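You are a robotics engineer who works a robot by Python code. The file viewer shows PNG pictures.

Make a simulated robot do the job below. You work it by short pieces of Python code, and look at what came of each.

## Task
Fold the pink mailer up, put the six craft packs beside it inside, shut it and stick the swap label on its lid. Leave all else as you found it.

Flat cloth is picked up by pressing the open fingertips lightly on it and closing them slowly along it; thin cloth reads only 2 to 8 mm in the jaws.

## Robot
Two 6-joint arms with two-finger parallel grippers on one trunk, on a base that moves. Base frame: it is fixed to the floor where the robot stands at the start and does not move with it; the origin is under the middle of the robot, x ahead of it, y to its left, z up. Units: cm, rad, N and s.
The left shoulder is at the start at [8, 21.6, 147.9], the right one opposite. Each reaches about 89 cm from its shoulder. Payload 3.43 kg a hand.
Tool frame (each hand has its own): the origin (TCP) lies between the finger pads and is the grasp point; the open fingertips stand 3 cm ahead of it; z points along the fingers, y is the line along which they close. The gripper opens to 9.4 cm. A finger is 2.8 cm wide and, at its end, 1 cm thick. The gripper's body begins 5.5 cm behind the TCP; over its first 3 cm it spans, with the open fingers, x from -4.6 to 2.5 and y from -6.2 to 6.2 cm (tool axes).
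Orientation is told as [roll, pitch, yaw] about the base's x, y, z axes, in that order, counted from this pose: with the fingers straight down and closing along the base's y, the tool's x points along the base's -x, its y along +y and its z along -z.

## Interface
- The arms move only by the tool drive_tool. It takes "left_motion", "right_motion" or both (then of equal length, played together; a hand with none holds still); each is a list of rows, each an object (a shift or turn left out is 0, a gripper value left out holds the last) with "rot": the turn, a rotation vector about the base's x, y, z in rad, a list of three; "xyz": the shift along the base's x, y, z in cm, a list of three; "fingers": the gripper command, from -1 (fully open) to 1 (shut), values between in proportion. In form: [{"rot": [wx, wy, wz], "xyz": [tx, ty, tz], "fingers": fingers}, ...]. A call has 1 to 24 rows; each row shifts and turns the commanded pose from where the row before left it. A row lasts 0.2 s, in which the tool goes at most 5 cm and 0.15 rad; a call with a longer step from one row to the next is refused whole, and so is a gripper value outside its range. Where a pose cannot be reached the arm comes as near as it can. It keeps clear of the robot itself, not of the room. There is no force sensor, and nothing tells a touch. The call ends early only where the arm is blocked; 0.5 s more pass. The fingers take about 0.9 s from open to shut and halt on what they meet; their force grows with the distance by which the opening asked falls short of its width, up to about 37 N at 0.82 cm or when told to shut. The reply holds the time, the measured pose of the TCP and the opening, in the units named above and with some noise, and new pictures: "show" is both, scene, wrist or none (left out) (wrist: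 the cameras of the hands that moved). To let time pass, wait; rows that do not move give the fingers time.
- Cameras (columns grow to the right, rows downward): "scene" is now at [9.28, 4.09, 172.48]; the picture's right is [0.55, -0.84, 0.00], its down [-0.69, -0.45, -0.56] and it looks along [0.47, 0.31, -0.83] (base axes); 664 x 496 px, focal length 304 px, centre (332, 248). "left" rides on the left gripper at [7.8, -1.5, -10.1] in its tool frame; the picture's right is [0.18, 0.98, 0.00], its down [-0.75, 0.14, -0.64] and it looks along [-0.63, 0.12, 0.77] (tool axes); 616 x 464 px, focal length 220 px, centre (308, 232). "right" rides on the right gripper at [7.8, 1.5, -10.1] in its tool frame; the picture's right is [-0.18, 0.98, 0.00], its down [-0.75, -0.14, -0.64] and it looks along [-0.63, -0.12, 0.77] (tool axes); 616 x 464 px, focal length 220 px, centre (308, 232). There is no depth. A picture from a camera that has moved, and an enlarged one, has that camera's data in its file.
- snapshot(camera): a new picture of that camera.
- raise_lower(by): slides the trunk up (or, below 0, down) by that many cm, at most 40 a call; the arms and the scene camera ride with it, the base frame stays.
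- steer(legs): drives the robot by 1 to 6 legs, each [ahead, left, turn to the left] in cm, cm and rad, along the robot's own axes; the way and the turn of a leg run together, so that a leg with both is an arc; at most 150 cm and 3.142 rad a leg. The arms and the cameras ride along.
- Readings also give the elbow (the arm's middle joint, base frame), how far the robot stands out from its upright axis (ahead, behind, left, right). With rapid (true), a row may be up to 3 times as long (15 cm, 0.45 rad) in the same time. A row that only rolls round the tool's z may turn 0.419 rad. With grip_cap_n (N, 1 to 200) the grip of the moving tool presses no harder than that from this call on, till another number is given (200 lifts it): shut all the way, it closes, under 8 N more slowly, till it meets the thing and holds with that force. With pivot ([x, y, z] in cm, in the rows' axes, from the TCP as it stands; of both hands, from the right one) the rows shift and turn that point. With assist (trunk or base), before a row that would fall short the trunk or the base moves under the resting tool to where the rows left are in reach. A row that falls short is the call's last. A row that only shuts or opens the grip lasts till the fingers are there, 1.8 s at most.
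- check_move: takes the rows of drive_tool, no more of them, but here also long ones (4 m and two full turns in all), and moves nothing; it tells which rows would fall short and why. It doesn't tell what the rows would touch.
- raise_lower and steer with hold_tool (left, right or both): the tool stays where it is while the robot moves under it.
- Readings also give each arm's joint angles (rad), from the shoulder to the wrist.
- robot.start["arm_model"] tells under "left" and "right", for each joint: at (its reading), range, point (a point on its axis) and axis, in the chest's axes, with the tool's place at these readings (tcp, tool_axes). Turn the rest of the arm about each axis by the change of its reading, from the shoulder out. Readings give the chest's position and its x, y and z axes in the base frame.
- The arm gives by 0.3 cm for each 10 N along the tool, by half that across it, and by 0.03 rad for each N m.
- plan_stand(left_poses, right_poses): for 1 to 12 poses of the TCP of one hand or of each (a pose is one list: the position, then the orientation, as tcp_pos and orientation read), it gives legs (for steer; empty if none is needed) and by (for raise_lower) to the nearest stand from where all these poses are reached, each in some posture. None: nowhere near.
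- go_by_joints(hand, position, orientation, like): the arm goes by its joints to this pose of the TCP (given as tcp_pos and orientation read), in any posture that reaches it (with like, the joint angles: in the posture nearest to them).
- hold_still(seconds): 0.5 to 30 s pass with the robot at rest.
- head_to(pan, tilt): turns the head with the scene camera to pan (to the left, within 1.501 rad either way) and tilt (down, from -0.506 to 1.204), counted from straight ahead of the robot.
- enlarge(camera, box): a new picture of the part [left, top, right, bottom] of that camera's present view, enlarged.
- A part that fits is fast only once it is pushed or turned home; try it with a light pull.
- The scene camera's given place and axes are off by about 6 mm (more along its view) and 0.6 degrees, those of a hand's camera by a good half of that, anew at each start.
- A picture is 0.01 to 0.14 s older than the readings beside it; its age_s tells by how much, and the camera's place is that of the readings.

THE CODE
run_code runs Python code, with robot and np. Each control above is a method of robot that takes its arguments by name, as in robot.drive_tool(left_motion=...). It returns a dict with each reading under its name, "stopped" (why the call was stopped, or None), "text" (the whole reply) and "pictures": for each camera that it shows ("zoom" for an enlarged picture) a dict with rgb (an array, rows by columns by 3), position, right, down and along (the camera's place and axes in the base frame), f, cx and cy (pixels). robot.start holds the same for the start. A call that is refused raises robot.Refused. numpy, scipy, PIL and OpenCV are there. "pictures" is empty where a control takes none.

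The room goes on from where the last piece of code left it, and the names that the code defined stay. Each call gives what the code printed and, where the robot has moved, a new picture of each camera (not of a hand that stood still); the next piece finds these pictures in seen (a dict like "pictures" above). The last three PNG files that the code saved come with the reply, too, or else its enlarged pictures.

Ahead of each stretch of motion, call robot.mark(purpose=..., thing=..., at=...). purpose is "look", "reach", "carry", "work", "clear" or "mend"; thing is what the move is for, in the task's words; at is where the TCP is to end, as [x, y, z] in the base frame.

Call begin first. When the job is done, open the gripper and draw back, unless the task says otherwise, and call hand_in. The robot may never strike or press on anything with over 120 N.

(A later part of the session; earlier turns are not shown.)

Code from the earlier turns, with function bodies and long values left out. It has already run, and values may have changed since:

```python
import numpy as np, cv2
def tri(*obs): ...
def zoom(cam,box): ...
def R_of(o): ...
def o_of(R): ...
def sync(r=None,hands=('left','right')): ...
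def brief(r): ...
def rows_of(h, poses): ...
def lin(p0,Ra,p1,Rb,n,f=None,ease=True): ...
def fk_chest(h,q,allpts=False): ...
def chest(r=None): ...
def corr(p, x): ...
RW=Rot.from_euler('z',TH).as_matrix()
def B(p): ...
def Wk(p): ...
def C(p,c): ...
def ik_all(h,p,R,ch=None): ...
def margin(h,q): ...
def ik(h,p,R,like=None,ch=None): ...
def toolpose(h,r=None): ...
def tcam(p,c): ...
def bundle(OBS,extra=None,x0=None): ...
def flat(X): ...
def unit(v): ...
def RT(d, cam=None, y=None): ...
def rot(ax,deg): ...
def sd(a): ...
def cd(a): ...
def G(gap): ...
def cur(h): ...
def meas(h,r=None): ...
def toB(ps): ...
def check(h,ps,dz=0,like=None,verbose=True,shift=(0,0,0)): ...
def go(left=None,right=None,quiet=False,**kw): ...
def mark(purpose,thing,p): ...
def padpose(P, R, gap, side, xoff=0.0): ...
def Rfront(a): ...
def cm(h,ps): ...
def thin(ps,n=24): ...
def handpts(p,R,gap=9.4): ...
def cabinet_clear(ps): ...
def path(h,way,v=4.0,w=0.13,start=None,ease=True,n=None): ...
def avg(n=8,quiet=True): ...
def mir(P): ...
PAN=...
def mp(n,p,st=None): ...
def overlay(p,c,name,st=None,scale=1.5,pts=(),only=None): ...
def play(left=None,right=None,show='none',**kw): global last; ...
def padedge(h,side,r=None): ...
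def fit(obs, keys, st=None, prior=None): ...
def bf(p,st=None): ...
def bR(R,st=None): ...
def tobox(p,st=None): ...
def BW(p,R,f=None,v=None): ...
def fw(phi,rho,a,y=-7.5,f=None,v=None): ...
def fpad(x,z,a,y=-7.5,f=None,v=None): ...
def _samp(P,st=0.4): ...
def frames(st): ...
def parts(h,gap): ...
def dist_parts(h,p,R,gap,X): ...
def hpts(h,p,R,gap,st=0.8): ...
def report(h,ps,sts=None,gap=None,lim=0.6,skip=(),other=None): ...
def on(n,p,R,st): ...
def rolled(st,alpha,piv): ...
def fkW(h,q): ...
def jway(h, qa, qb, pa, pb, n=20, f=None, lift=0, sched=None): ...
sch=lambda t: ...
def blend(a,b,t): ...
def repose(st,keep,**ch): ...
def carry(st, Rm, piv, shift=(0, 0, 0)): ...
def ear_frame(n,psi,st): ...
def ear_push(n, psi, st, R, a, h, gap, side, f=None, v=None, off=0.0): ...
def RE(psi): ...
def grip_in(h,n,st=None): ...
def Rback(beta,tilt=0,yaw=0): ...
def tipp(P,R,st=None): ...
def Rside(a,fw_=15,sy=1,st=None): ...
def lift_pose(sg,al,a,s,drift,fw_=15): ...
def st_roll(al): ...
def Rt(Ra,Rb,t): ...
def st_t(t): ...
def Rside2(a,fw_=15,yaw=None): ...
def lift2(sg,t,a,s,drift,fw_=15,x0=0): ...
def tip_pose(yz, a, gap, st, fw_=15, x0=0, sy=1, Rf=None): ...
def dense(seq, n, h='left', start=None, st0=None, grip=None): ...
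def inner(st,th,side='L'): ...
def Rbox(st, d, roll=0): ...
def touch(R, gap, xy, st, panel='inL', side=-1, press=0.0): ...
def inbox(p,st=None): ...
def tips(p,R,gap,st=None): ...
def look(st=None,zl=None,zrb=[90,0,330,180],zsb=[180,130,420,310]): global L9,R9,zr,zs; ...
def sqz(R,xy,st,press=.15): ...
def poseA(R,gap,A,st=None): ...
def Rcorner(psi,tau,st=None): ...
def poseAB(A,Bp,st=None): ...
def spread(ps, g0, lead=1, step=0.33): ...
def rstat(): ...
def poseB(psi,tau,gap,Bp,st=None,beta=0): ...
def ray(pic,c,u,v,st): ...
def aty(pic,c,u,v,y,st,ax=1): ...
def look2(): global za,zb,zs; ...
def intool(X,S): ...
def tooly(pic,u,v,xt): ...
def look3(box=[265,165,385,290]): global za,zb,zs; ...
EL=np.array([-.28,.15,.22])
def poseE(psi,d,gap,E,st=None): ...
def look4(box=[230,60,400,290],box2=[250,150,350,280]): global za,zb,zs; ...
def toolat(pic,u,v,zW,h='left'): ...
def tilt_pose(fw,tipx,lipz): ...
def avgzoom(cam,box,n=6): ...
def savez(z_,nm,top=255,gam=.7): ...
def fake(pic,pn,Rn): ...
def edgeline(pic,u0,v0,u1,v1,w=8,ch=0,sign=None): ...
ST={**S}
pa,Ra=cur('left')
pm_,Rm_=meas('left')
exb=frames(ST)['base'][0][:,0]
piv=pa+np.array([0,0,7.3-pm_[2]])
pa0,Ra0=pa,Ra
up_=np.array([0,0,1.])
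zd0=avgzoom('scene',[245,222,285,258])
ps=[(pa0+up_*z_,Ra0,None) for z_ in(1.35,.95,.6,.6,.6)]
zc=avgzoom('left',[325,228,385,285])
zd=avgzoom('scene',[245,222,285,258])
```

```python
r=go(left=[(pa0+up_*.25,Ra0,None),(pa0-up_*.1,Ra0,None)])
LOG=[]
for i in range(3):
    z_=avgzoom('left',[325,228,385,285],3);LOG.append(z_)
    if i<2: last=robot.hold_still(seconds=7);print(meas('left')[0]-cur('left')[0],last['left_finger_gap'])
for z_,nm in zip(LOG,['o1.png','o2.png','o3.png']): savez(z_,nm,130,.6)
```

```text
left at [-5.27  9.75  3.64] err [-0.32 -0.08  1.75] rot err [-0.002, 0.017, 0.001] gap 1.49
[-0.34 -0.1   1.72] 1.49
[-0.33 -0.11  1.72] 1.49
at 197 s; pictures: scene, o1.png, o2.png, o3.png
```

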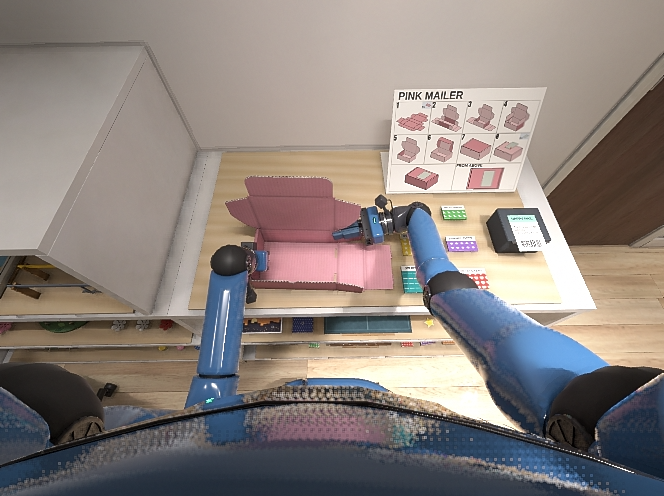

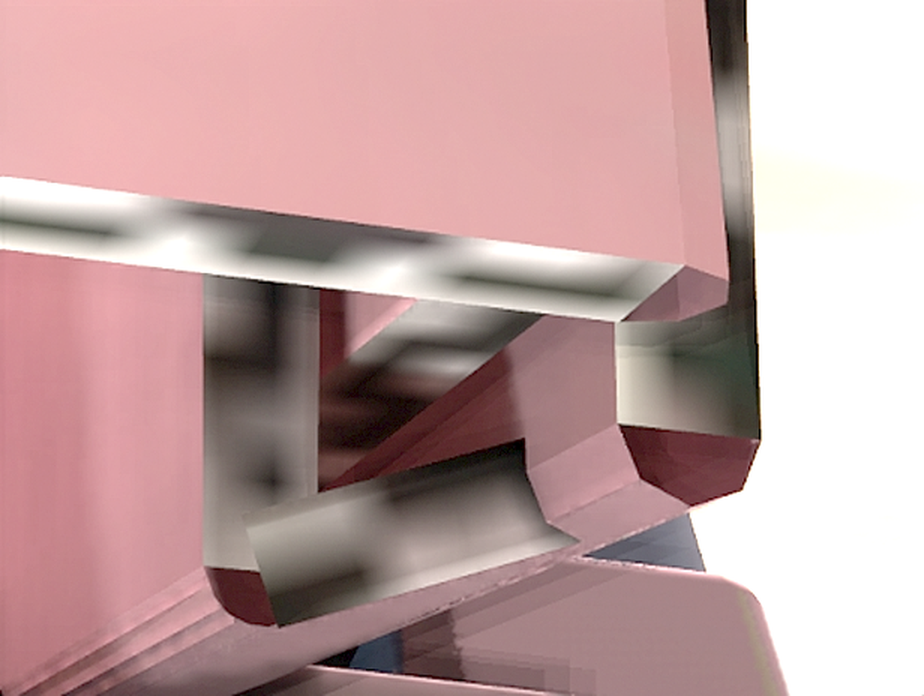

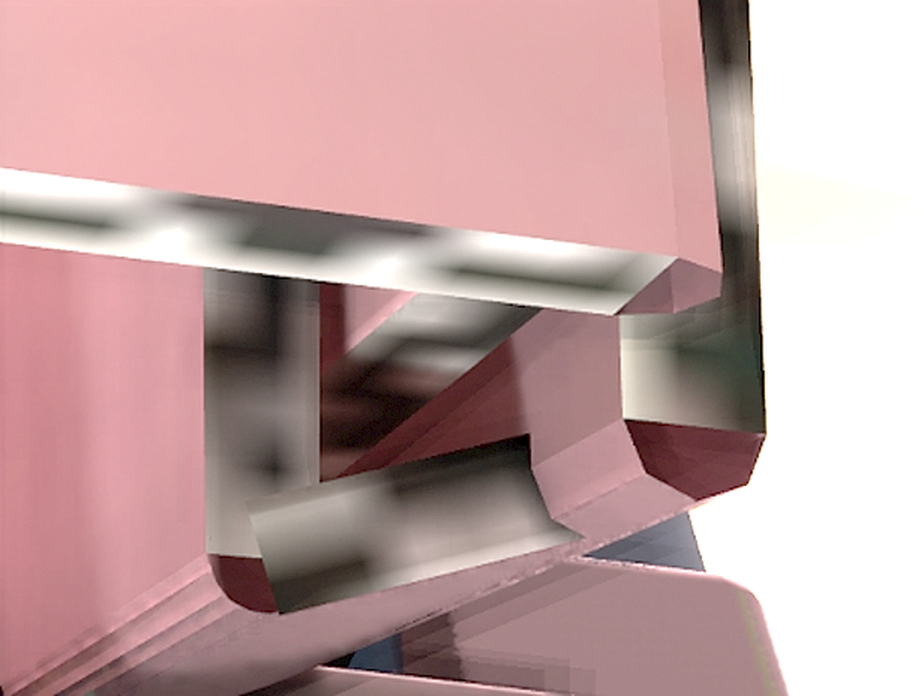

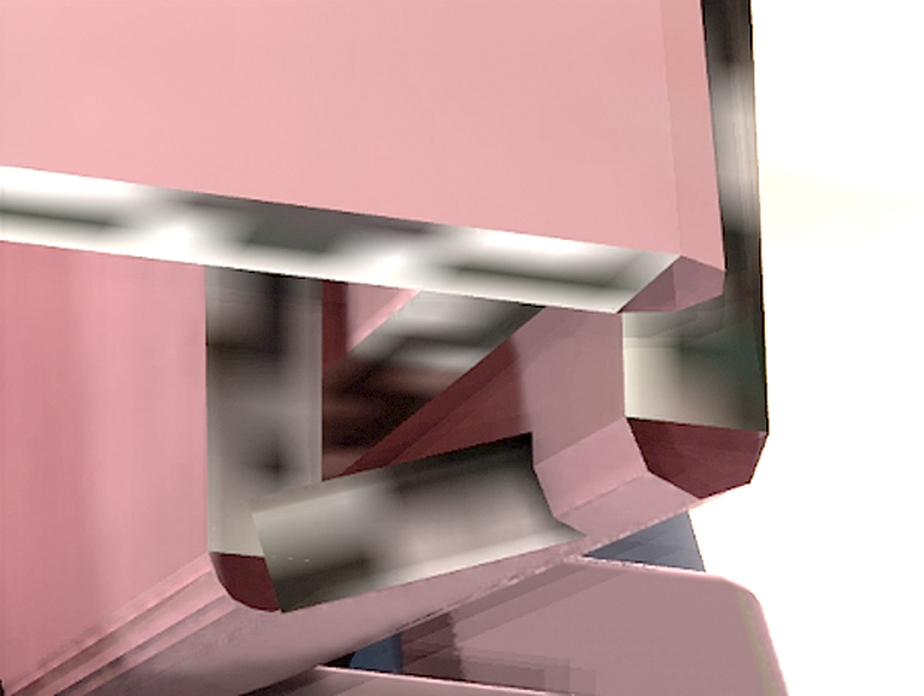

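```python
pm_,Rm_=meas('left');Fb_=frames(ST)['base'];exb,eyb=Fb_[0][:,0],Fb_[0][:,1]
pfree=pa0+up_*1.62            # commanded pose at which the palm just touches
lipc=pfree+Ra0@np.array([2.4,-.25,-5.65])
Q=rot(exb,9)@rot(eyb,-9);Rn=Q@Ra0;pn=lipc+Q@(pfree-lipc)-eyb*.37+exb*.2
off=pm_-pfree+np.array([0,0,.3]);off[2]=.25;print('off',off)
for g_ in(4.6,2.2):
    print(g_,[inbox(pn+off+Rn@np.array([sx*1.4,sy*(g_/2+t_),3])) for sx,sy,t_ in[(1,-1,0),(1,-1,1),(-1,-1,0),(1,1,0)]],'lip',inbox(pn+off+Rn@np.array([2.4,.12,-5.65])))
STp={**ST,'spL':72,'inL':108,'front':85}
report('left',[(pn+off-up_*.4,Rn,G(4.6))],STp,lim=1.5)
ps=[(pa0+up_*.9,Ra0,None),(pfree+up_*.15,Ra0,G(4.6)),(pfree+up_*.25,Ra0,None)]+path('left',[(pn+up_*.25,Rn,None)],start=(pfree+up_*.25,Ra0),w=.08)
check('left',ps+[(pn-up_*2.2,Rn,None)]);print(cm('left',ps+[(pn-up_*2.2,Rn,None)]),len(ps))
```

```text
off [-0.33 -0.11  0.25]
4.6 [array([0.85, 9.15, 1.31]), array([0.85, 8.17, 1.14]), array([3.03, 8.87, 3.05]), array([ 0.84, 13.69,  2.07])] lip [-5.37 10.51  7.72]
2.2 [array([ 0.85, 10.34,  1.51]), array([0.85, 9.35, 1.34]), array([ 3.02, 10.05,  3.24]), array([ 0.84, 12.51,  1.87])] lip [-5.37 10.51  7.72]
left near: rail/inL -0.2@0, rail/spL -0.2@0, rail/outL 0.1@0, rail/fearL 0.2@0, f-/board 0.8@0, f-/base 0.9@0, rail/front 1.4@0, F+/outL 1.4@0, F+/spL 1.4@0, f-/top 1.5@0
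left rows 8 margin (np.float64(0.59), 'row', 6, 'joint', 4) max joint step 0.08 wrist dist 45.7 end q [-0.11 -0.21  0.    1.9  -0.22 -1.03  0.08]
every row is in reach 7
at 197 s; pictures: scene
```

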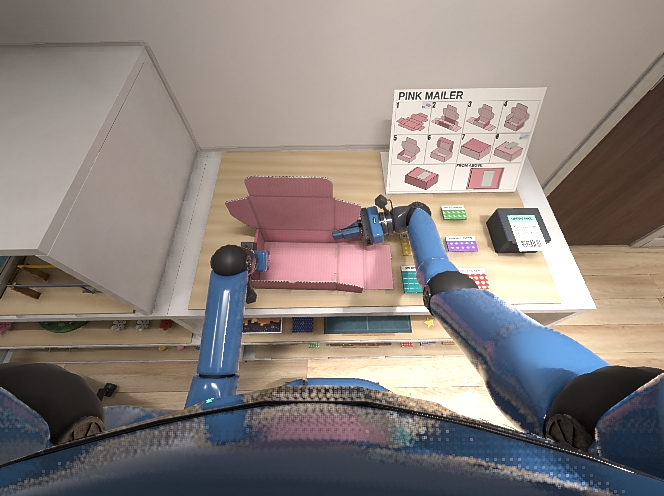

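```python
import inspect
print(rstat())
print('pn',pn); print('Rn',np.round(Rn,3)); print('pa0',pa0); print(np.round(Ra0,3))
for p in ps: print(np.round(p[0],2), np.round(p[1][:,2],3), p[2])
print(ST)
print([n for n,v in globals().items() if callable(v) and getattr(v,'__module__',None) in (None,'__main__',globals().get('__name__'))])
a=robot.snapshot(camera='scene'); b=robot.snapshot(camera='left'); c=robot.snapshot(camera='right')
from PIL import Image
Image.fromarray(a['pictures']['scene']['rgb']).resize((1328,992),Image.LANCZOS).save('a.png')
Image.fromarray(b['pictures']['left']['rgb']).resize((1232,928),Image.LANCZOS).save('b.png')
Image.fromarray(c['pictures']['right']['rgb']).resize((1232,928),Image.LANCZOS).save('c.png')
```

```text
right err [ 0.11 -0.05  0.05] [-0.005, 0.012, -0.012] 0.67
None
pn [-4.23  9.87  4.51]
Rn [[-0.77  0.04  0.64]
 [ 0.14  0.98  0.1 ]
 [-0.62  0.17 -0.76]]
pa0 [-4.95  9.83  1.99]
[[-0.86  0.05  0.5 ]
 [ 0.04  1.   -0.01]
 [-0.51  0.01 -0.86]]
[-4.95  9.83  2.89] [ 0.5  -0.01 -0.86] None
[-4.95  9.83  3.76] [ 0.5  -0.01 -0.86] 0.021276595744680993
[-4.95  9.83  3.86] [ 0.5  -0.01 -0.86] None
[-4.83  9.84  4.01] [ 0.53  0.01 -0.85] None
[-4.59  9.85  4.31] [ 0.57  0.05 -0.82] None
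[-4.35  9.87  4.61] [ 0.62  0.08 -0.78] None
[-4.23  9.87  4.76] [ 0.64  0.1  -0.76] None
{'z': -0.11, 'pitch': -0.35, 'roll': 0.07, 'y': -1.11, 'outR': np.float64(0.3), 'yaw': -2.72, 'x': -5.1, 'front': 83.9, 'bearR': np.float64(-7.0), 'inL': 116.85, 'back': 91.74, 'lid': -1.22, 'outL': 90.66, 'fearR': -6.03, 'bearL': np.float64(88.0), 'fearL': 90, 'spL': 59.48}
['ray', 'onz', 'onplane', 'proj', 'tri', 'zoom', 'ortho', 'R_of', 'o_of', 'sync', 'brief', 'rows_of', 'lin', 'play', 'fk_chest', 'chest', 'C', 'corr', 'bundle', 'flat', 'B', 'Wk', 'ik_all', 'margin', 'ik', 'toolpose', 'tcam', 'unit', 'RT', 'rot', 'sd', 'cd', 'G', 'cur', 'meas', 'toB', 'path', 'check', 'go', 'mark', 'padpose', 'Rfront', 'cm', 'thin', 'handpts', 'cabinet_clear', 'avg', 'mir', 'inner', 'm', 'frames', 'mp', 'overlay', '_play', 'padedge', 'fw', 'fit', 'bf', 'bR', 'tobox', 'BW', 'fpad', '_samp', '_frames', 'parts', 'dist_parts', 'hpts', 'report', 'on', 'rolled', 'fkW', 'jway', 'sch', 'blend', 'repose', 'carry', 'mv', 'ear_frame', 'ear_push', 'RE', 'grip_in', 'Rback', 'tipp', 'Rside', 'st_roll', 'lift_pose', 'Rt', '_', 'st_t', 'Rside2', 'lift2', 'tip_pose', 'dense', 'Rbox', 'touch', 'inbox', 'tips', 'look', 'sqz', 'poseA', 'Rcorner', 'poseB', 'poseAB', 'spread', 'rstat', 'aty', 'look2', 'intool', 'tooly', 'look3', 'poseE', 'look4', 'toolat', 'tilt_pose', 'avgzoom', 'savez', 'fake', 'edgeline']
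at 197 s; pictures: a.png, b.png, c.png
```

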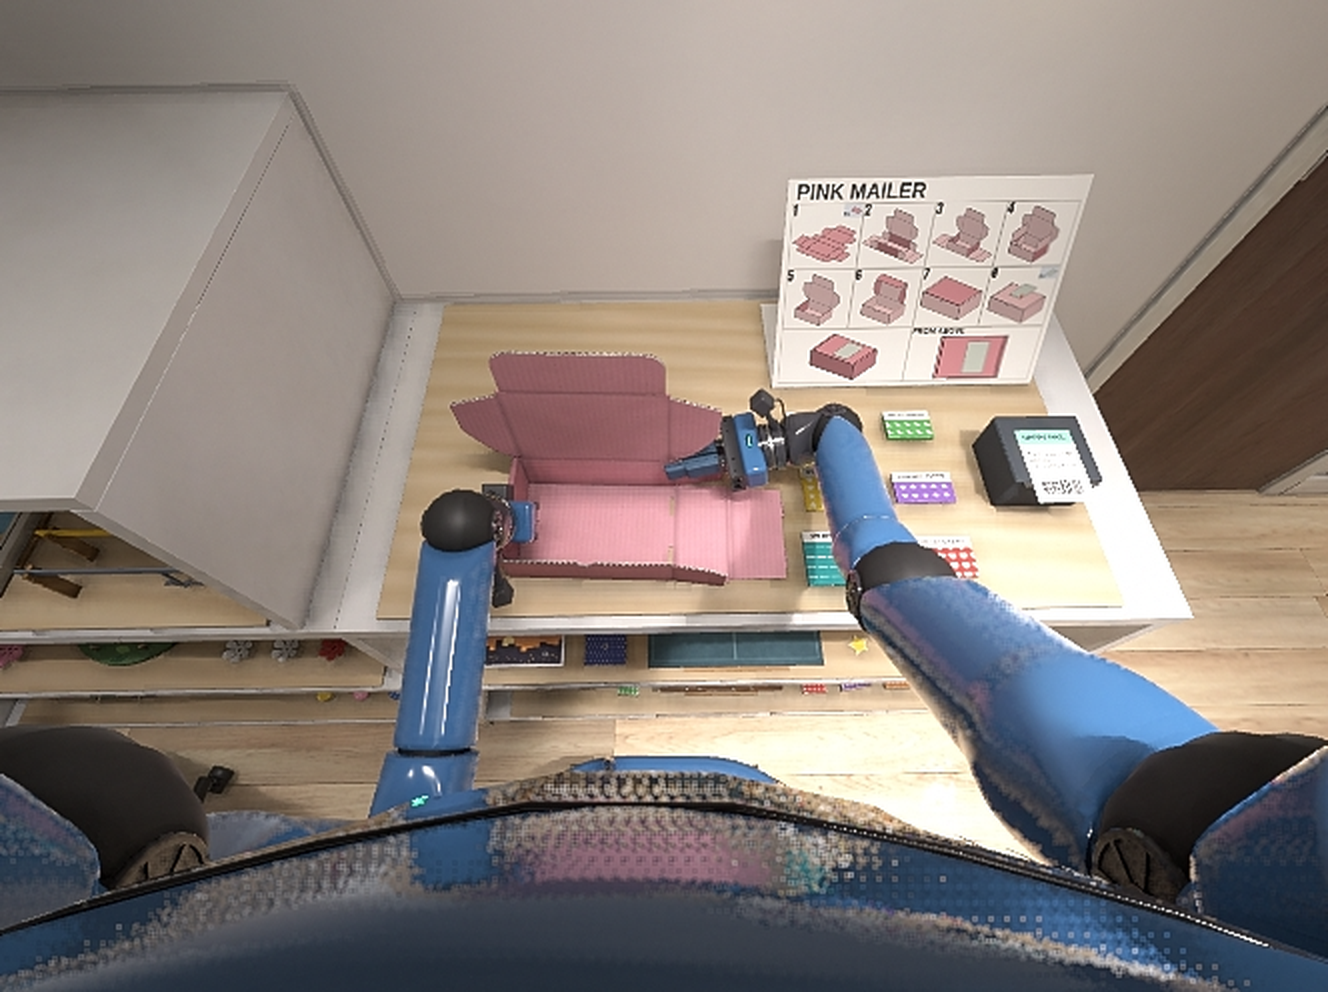

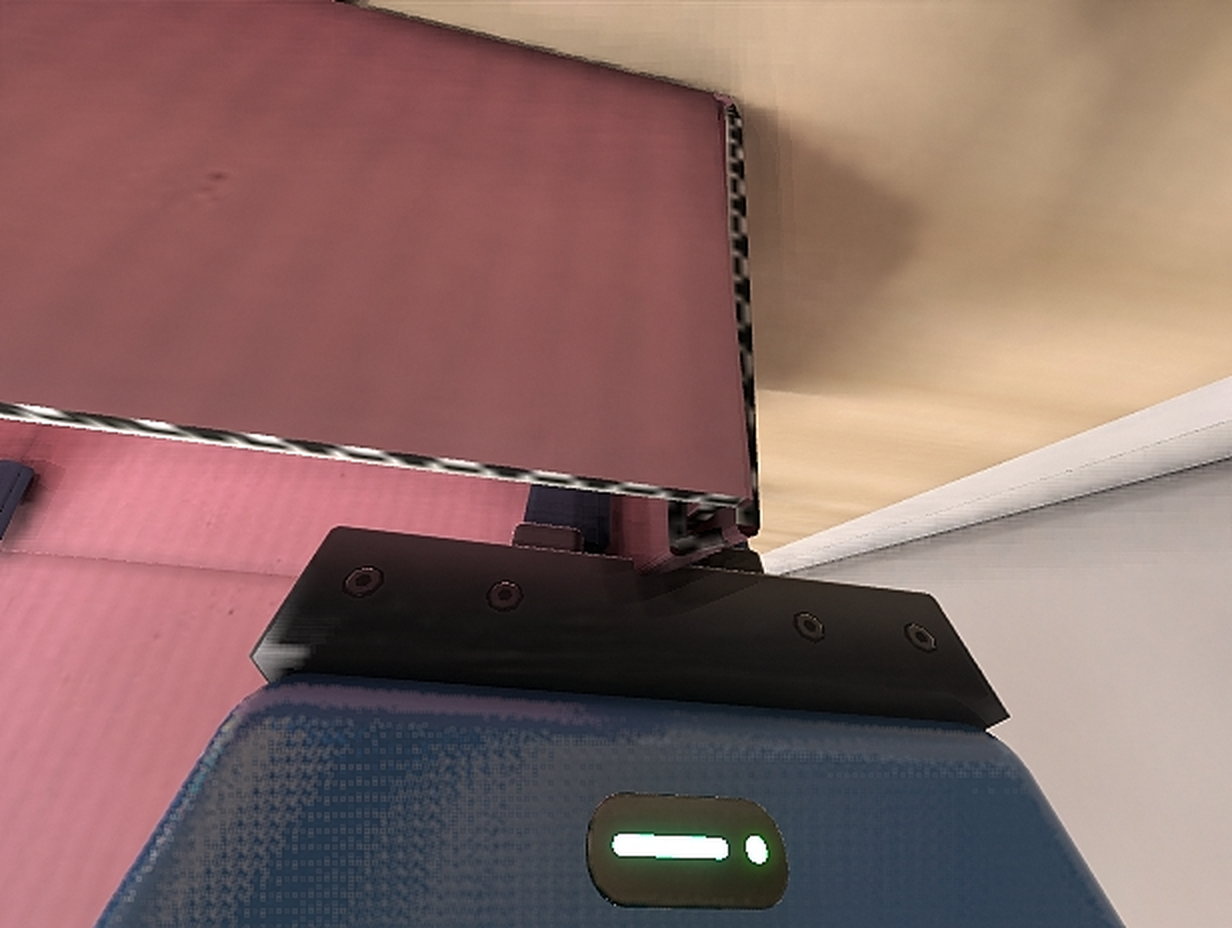

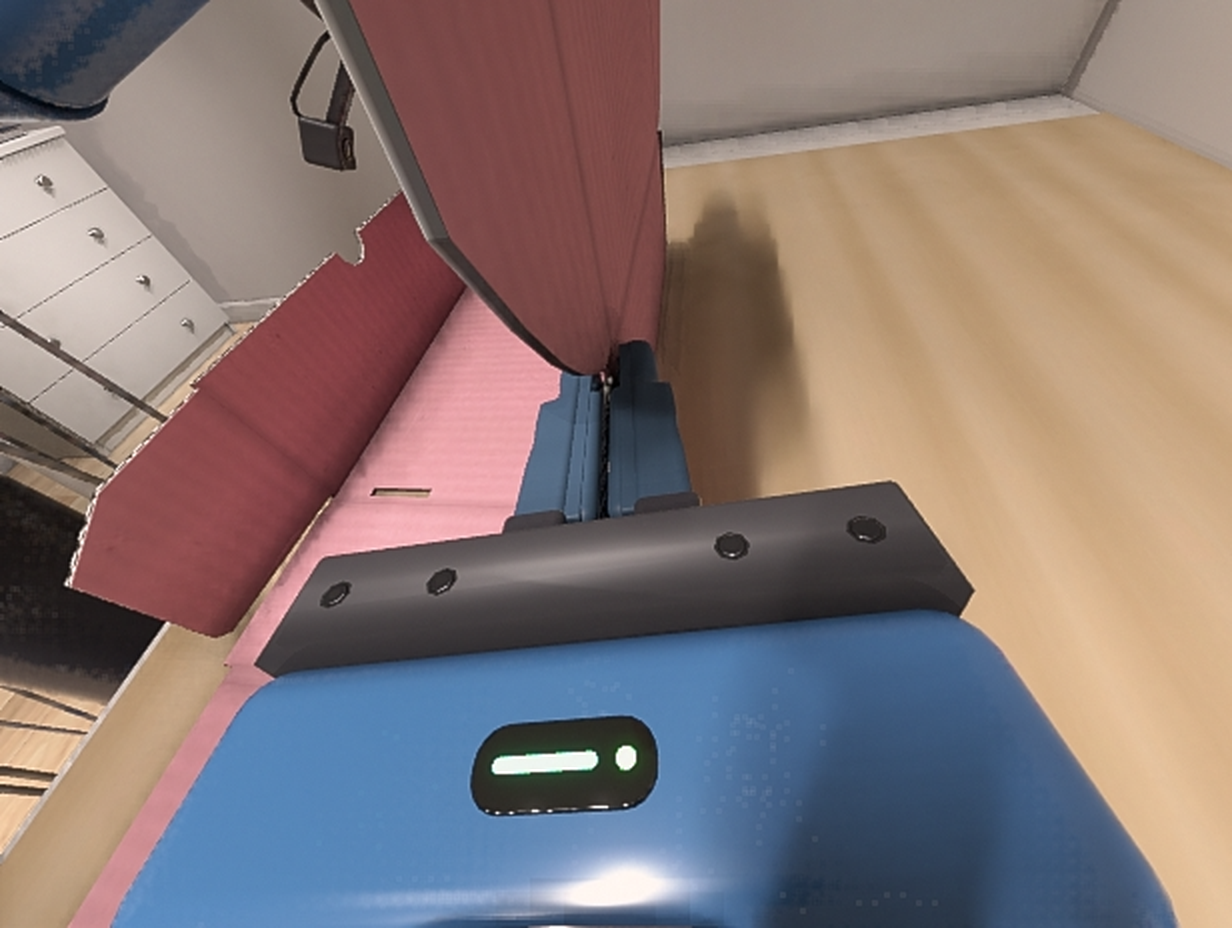

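```python
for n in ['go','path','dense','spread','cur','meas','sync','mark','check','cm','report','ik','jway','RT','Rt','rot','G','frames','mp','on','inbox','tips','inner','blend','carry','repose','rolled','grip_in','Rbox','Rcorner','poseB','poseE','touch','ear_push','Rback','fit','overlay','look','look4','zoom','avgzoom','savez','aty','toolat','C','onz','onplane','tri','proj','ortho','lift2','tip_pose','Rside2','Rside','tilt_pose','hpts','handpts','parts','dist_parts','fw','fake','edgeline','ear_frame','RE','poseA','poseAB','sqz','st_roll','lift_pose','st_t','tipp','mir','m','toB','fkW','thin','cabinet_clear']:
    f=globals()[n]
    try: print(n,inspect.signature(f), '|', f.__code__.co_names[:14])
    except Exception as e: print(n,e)
print(PAN)
print('left',meas('left'),cur('left'))
print('right',meas('right'),cur('right'))
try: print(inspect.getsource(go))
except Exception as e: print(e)
```

```text
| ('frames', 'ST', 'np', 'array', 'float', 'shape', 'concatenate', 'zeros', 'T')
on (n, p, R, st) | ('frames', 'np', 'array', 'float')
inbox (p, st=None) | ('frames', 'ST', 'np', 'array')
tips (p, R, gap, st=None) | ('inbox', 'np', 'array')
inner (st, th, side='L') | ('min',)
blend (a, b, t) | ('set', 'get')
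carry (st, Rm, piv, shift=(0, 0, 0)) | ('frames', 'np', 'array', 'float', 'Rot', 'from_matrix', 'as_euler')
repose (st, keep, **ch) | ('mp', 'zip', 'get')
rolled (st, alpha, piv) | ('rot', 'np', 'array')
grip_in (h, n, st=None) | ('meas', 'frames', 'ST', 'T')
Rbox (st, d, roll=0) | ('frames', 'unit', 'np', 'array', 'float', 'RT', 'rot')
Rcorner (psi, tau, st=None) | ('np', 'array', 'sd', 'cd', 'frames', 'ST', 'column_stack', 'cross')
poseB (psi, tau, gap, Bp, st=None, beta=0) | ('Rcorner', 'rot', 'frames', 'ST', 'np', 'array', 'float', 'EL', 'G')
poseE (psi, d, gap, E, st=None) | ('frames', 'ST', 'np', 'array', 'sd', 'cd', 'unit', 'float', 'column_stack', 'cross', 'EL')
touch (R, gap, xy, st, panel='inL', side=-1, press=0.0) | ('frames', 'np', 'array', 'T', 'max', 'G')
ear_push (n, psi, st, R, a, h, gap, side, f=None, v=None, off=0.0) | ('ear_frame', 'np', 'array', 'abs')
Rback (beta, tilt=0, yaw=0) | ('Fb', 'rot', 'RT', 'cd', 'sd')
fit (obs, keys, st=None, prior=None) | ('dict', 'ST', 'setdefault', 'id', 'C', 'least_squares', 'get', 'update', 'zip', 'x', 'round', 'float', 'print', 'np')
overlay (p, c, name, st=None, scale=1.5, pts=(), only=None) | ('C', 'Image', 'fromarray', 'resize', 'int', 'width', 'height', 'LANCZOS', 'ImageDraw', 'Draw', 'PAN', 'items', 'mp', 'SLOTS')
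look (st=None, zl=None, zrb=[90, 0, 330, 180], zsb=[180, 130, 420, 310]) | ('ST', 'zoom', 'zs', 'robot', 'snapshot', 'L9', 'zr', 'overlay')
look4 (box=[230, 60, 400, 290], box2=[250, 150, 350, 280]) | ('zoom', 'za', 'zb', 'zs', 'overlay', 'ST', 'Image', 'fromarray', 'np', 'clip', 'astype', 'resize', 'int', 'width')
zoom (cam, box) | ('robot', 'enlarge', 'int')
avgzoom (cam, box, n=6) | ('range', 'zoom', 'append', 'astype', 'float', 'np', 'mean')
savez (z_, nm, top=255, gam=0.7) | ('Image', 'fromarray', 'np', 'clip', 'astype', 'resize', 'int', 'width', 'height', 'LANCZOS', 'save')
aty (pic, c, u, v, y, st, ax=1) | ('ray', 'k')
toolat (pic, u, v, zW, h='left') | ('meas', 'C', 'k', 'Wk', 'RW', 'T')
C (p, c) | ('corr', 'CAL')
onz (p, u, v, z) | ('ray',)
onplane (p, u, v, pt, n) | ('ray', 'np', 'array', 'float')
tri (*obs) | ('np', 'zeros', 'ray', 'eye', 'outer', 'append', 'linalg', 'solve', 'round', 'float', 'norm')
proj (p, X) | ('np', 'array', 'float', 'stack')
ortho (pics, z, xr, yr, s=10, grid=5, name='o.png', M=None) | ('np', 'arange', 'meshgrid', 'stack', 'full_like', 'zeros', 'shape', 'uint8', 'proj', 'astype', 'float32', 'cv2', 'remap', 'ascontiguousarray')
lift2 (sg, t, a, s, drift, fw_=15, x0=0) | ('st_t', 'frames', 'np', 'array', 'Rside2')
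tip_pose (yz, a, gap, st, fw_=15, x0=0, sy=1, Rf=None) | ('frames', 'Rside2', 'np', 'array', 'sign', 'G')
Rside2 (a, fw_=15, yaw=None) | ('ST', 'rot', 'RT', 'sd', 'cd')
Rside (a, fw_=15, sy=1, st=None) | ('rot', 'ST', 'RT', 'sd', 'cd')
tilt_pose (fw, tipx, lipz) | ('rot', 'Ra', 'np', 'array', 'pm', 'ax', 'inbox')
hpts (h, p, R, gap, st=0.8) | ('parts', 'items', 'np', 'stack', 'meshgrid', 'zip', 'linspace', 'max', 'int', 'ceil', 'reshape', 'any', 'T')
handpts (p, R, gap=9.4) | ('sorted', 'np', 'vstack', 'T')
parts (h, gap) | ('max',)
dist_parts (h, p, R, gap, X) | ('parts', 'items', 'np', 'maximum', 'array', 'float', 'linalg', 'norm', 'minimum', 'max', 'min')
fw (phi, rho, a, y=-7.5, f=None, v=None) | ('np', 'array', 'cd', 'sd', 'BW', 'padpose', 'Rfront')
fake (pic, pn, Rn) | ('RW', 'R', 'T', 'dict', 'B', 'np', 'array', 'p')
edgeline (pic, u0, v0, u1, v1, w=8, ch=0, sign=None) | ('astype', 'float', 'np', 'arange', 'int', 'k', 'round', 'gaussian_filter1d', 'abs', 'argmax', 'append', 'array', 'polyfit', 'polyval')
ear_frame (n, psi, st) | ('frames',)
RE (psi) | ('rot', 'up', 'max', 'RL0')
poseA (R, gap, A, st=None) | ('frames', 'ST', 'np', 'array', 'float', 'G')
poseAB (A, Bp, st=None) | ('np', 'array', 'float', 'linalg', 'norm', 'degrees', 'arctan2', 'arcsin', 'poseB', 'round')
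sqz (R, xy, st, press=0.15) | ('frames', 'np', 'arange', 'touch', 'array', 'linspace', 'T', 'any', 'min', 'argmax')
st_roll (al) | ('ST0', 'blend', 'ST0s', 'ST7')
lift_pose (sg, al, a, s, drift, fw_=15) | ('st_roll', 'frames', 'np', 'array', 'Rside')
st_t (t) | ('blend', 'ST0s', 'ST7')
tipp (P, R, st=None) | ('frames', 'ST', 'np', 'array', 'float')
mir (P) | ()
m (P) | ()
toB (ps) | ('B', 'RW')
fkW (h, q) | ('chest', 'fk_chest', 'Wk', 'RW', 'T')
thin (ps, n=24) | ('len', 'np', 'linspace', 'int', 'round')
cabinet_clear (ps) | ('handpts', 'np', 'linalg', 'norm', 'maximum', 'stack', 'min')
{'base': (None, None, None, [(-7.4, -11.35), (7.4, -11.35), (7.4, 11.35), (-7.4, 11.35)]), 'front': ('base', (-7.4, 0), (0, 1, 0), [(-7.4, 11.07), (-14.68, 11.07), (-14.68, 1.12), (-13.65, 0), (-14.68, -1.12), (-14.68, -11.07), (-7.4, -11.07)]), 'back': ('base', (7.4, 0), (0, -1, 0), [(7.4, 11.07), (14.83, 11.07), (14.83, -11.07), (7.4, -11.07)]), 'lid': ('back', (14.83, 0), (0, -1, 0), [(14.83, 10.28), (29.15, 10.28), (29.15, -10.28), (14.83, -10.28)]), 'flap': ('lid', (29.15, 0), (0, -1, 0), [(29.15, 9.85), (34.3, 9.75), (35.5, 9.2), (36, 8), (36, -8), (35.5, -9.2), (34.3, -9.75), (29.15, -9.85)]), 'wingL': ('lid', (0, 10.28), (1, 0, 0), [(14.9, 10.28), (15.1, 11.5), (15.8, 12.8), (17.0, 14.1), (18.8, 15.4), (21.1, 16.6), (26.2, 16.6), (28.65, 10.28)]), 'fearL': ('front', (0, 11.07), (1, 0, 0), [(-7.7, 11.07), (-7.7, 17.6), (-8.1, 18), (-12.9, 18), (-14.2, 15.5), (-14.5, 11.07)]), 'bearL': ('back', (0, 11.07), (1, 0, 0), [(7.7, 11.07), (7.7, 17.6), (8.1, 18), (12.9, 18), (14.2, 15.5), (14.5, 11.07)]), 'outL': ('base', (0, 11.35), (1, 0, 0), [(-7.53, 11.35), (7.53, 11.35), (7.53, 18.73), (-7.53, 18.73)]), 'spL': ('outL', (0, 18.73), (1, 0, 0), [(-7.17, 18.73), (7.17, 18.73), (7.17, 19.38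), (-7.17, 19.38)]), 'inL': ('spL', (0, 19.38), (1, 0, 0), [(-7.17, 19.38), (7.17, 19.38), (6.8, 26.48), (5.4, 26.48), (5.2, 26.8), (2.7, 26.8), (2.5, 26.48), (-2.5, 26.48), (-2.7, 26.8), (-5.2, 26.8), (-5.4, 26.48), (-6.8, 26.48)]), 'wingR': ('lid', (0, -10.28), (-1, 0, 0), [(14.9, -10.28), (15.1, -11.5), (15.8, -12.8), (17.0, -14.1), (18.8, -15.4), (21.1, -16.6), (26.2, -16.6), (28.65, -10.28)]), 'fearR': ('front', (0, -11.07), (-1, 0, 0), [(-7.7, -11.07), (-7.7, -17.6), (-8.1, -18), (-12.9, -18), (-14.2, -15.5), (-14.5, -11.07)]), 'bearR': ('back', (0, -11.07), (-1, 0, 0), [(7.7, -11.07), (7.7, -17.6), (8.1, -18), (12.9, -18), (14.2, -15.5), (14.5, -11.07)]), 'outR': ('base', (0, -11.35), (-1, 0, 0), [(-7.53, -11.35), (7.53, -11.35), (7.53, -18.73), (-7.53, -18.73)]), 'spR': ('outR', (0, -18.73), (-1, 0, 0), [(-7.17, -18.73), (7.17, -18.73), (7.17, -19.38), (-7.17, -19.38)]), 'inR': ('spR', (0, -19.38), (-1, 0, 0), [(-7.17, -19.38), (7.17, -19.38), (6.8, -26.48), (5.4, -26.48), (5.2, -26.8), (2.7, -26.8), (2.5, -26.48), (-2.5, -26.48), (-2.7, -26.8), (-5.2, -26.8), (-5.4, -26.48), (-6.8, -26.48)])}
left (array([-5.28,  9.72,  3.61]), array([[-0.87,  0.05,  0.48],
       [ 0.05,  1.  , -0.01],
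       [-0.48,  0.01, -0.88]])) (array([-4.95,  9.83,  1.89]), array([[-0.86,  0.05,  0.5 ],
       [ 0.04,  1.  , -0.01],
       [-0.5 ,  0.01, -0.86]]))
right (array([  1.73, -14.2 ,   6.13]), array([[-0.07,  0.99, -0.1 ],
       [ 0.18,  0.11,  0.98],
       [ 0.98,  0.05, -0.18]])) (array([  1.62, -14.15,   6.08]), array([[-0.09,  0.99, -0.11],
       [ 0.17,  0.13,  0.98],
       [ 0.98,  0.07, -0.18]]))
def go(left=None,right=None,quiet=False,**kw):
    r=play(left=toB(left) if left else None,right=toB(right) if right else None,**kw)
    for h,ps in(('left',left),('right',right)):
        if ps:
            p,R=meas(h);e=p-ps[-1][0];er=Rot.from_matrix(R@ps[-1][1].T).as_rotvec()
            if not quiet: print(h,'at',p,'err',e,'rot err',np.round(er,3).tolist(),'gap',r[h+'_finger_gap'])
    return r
at 197 s; pictures: none, as the robot has not moved
```

```python
def ray0(p,u,v):
    d=p['along']+p['right']*(u-p['cx'])/p['f']+p['down']*(v-p['cy'])/p['f'];return np.array(p['position'],float),d/np.linalg.norm(d)
def onz(p,u,v,z):
    o,d=ray0(p,u,v); return o+d*(z-o[2])/d[2]
def onzW(p,c,u,v,z):
    o,d=ray0(C(p,c),u,v);o=Wk(o);d=RW.T@d;return o+d*(z-o[2])/d[2]
def tri(*obs):
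    A=np.zeros((3,3));b=np.zeros(3);rs=[]
    for p,u,v in obs:
        o,d=ray0(p,u,v);M=np.eye(3)-np.outer(d,d);A+=M;b+=M@o;rs.append((o,M))
    X=np.linalg.solve(A,b)
    return X,[round(float(np.linalg.norm(M@(X-o))),2) for o,M in rs]
def pts(p,R,gap):
    o={}
    for nm,q in {'A tip -x':(-1.4,-gap/2,3),'A tip +x':(1.4,-gap/2,3),'A rail':(0,-gap/2+.23,.4),'A root':(0,-gap/2+.23,-4.0),'B tip':(0,gap/2,3),'B rail':(0,gap/2-.23,.4),'B root-x':(-1.4,gap/2-.23,-2.0),'B root+x':(1.4,gap/2-.23,-4.8),'palm':(2.4,0,-5.65),'palm-':(2.4,-1,-5.65)}.items():
        o[nm]=inbox(p+R@np.array(q))
    return o
pm_,Rm_=meas('left')
print('now');[print(' ',a,b) for a,b in pts(pm_,Rm_,1.49).items()]
for gap in(2.2,1.8):
    print('new',gap);[print(' ',a,b) for a,b in pts(pn+[-0.2,0,-0.1],Rn,gap).items()]
print(EL)
for n in('spL','inL','outL'): print(n,np.round(inbox(mp(n,PAN[n][3],{**ST,'spL':72,'inL':107})),2).tolist())
z1=avgzoom('left',[315,228,395,292]);savez(z1,'a.png',top=160)
z2=avgzoom('scene',[235,215,295,300]);savez(z2,'b.png')
```

```text
now
  A tip -x [ 1.99 10.08  1.74]
  A tip +x [-0.47 10.09  0.4 ]
  A rail [-0.48 10.3   3.35]
  A root [-2.59 10.26  7.22]
  B tip [ 0.76 11.58  1.08]
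  B rail [-0.48 11.33  3.36]
  B root-x [-0.4  11.3   6.14]
  B root+x [-4.2  11.29  7.26]
  palm [-5.48 10.78  7.52]
  palm- [-5.48  9.78  7.51]
new 2.2
  A tip -x [ 3.15 10.17  2.89]
  A tip +x [ 0.97 10.46  1.16]
  A rail [ 0.43 10.2   4.06]
  A root [-2.34  9.63  7.43]
  B tip [ 2.05 12.48  2.39]
  B rail [ 0.42 11.92  4.34]
  B root-x [ 0.   11.46  7.05]
  B root+x [-3.94 11.38  7.46]
  palm [-5.25 10.51  7.35]
  palm- [-5.24  9.53  7.18]
new 1.8
  A tip -x [ 3.15 10.37  2.93]
  A tip +x [ 0.97 10.65  1.19]
  A rail [ 0.43 10.4   4.09]
  A root [-2.34  9.82  7.46]
  B tip [ 2.06 12.29  2.36]
  B rail [ 0.42 11.72  4.31]
  B root-x [ 0.   11.26  7.02]
  B root+x [-3.94 11.18  7.43]
  palm [-5.25 10.51  7.35]
  palm- [-5.24  9.53  7.18]
[-0.28  0.15  0.22]
spL [[-7.17, 11.24, 7.18], [7.17, 11.24, 7.18], [7.17, 10.61, 7.38], [-7.17, 10.61, 7.38]]
inL [[-7.17, 10.74, 7.47], [7.17, 10.74, 7.47], [6.8, 10.7, 0.37], [5.4, 10.7, 0.37], [5.2, 10.7, 0.05], [2.7, 10.7, 0.05], [2.5, 10.7, 0.37], [-2.5, 10.7, 0.37], [-2.7, 10.7, 0.05], [-5.2, 10.7, 0.05], [-5.4, 10.7, 0.37], [-6.8, 10.7, 0.37]]
outL [[-7.53, 11.25, -0.1], [7.53, 11.25, -0.1], [7.53, 11.16, 7.28], [-7.53, 11.16, 7.28]]
at 197 s; pictures: a.png, b.png
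```

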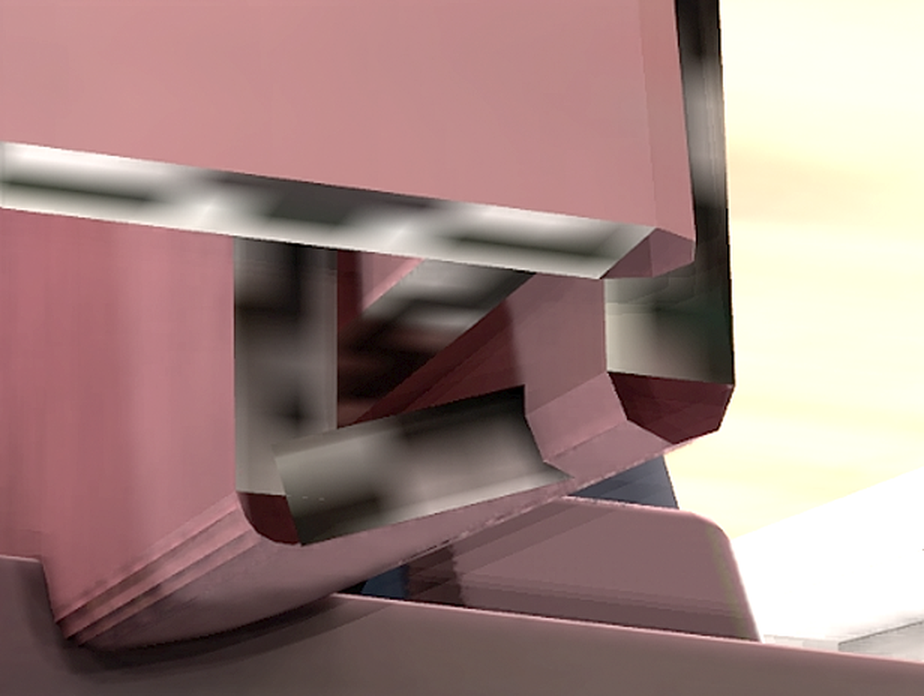

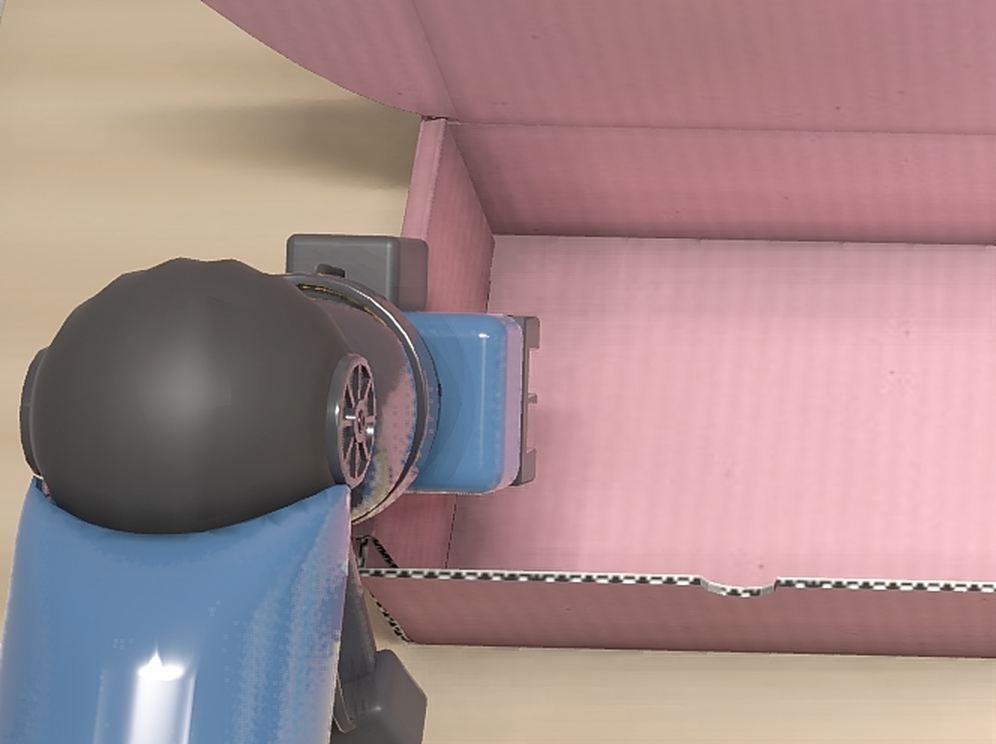

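```python
FAR=1.8
src=inspect.getsource(play).replace('far>1.8','far>FAR');exec(src)
pn2=pn+[0,0.1,0]
ps2=[(p+[0,0.1*min(1,max(0,(i-2)/4)),0],R,f) for i,(p,R,f) in enumerate(ps)]
ps2+=[(pn2+[0,0,dz],Rn,None) for dz in(-0.4,-1.0,-1.5,-1.9)]
check('left',ps2)
FAR=3.0
mark('work','pink mailer: left inner wall top',pn2)
r=go(left=ps2,grip_cap_n=200);rstat()
print(r['text'][:600])
pm_,Rm_=meas('left');[print(' ',a,b) for a,b in pts(pm_,Rm_,last['left_finger_gap']).items()]
z1=avgzoom('left',[305,205,395,285]);savez(z1,'a.png',top=160)
z2=avgzoom('scene',[235,215,295,300]);savez(z2,'b.png')
```

```text
left rows 11 margin (np.float64(0.59), 'row', 6, 'joint', 4) max joint step 0.07 wrist dist 45.4 end q [-0.11 -0.21  0.    1.91 -0.21 -1.04  0.07]
left at [-4.37  9.88  4.47] err [-0.14 -0.1   1.86] rot err [-0.003, 0.023, -0.006] gap 4.58
right err [ 0.1  -0.01  0.01] [-0.003, 0.014, -0.013] 0.66
time: 199.8
left_tcp_pos: [52.22, 79.35, 85.61]
left_orientation: [0.206, -0.653, -0.012]
left_finger_gap: 4.58
left_joint angles: [-0.11, -0.195, 0.0, 1.969, -0.195, -1.122, 0.047]
left_elbow: [8.38, 74.26, 98.85]
right_tcp_pos: [62.24, 56.67, 87.23]
right_orientation: [0.286, 1.381, -1.008]
right_finger_gap: 0.66
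right_joint angles: [0.031, 0.538, 0.0, 0.668, 1.342, -1.653, 1.131]
right_elbow: [39.58, 34.24, 105.68]
left joints allow a turn about the tool's z of: [2.967, -2.793]
trunk travel left (down, up): [-68.1, 15.9]
robot x, y, heading: [7.07, 52.02, 0.142]
stands out: [63.3, 36.6, 32.
  A tip -x [3.16 8.98 2.7 ]
  A tip +x [0.95 9.27 1.01]
  A rail [0.46 9.03 3.92]
  A root [-2.23  8.49  7.36]
  B tip [ 2.08 13.65  2.59]
  B rail [ 0.49 13.1   4.58]
  B root-x [ 0.13 12.66  7.3 ]
  B root+x [-3.8 12.6  7.8]
  palm [-5.12 10.57  7.53]
  palm- [-5.13  9.58  7.37]
at 200 s; pictures: scene, left, a.png, b.png
```

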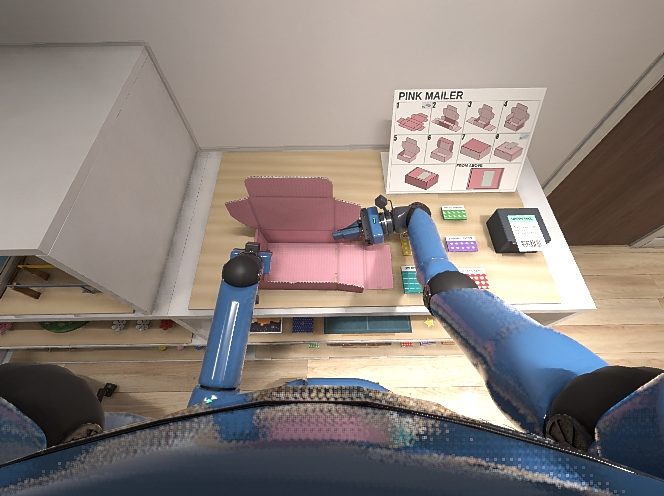

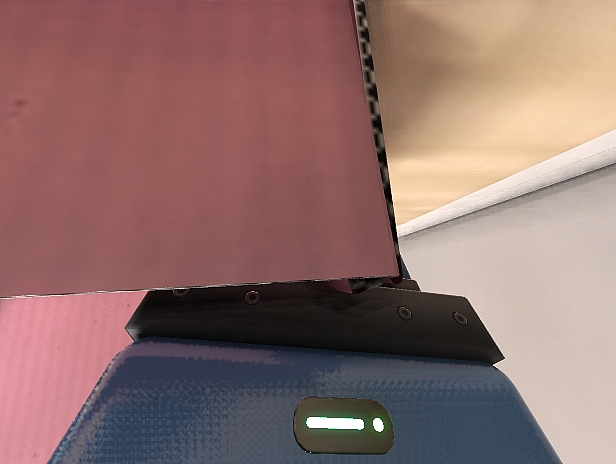

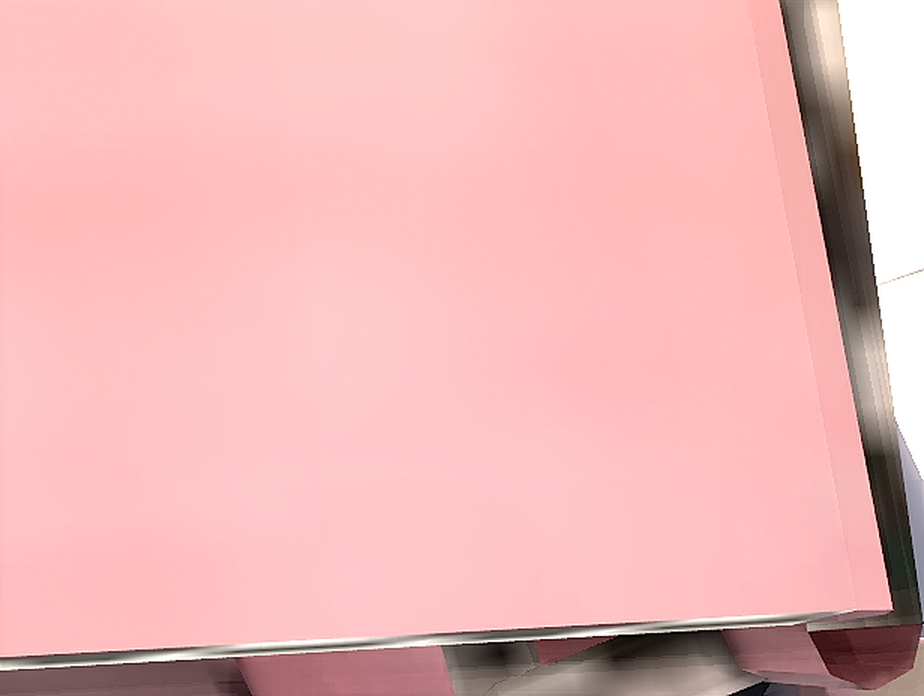

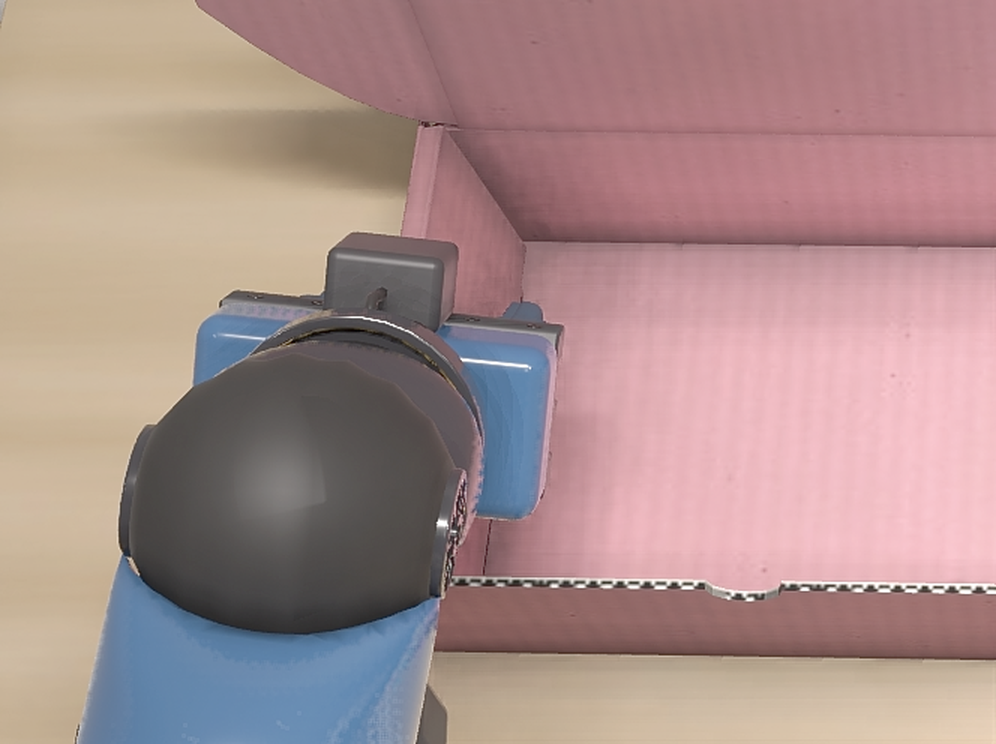

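```python
z1=avgzoom('left',[335,255,415,315]);savez(z1,'a.png',top=170)
z2=avgzoom('scene',[245,225,275,250]);savez(z2,'b.png')
z3=avgzoom('right',[180,60,300,150]);savez(z3,'c.png')
```

```text
at 200 s; pictures: a.png, b.png, c.png
```

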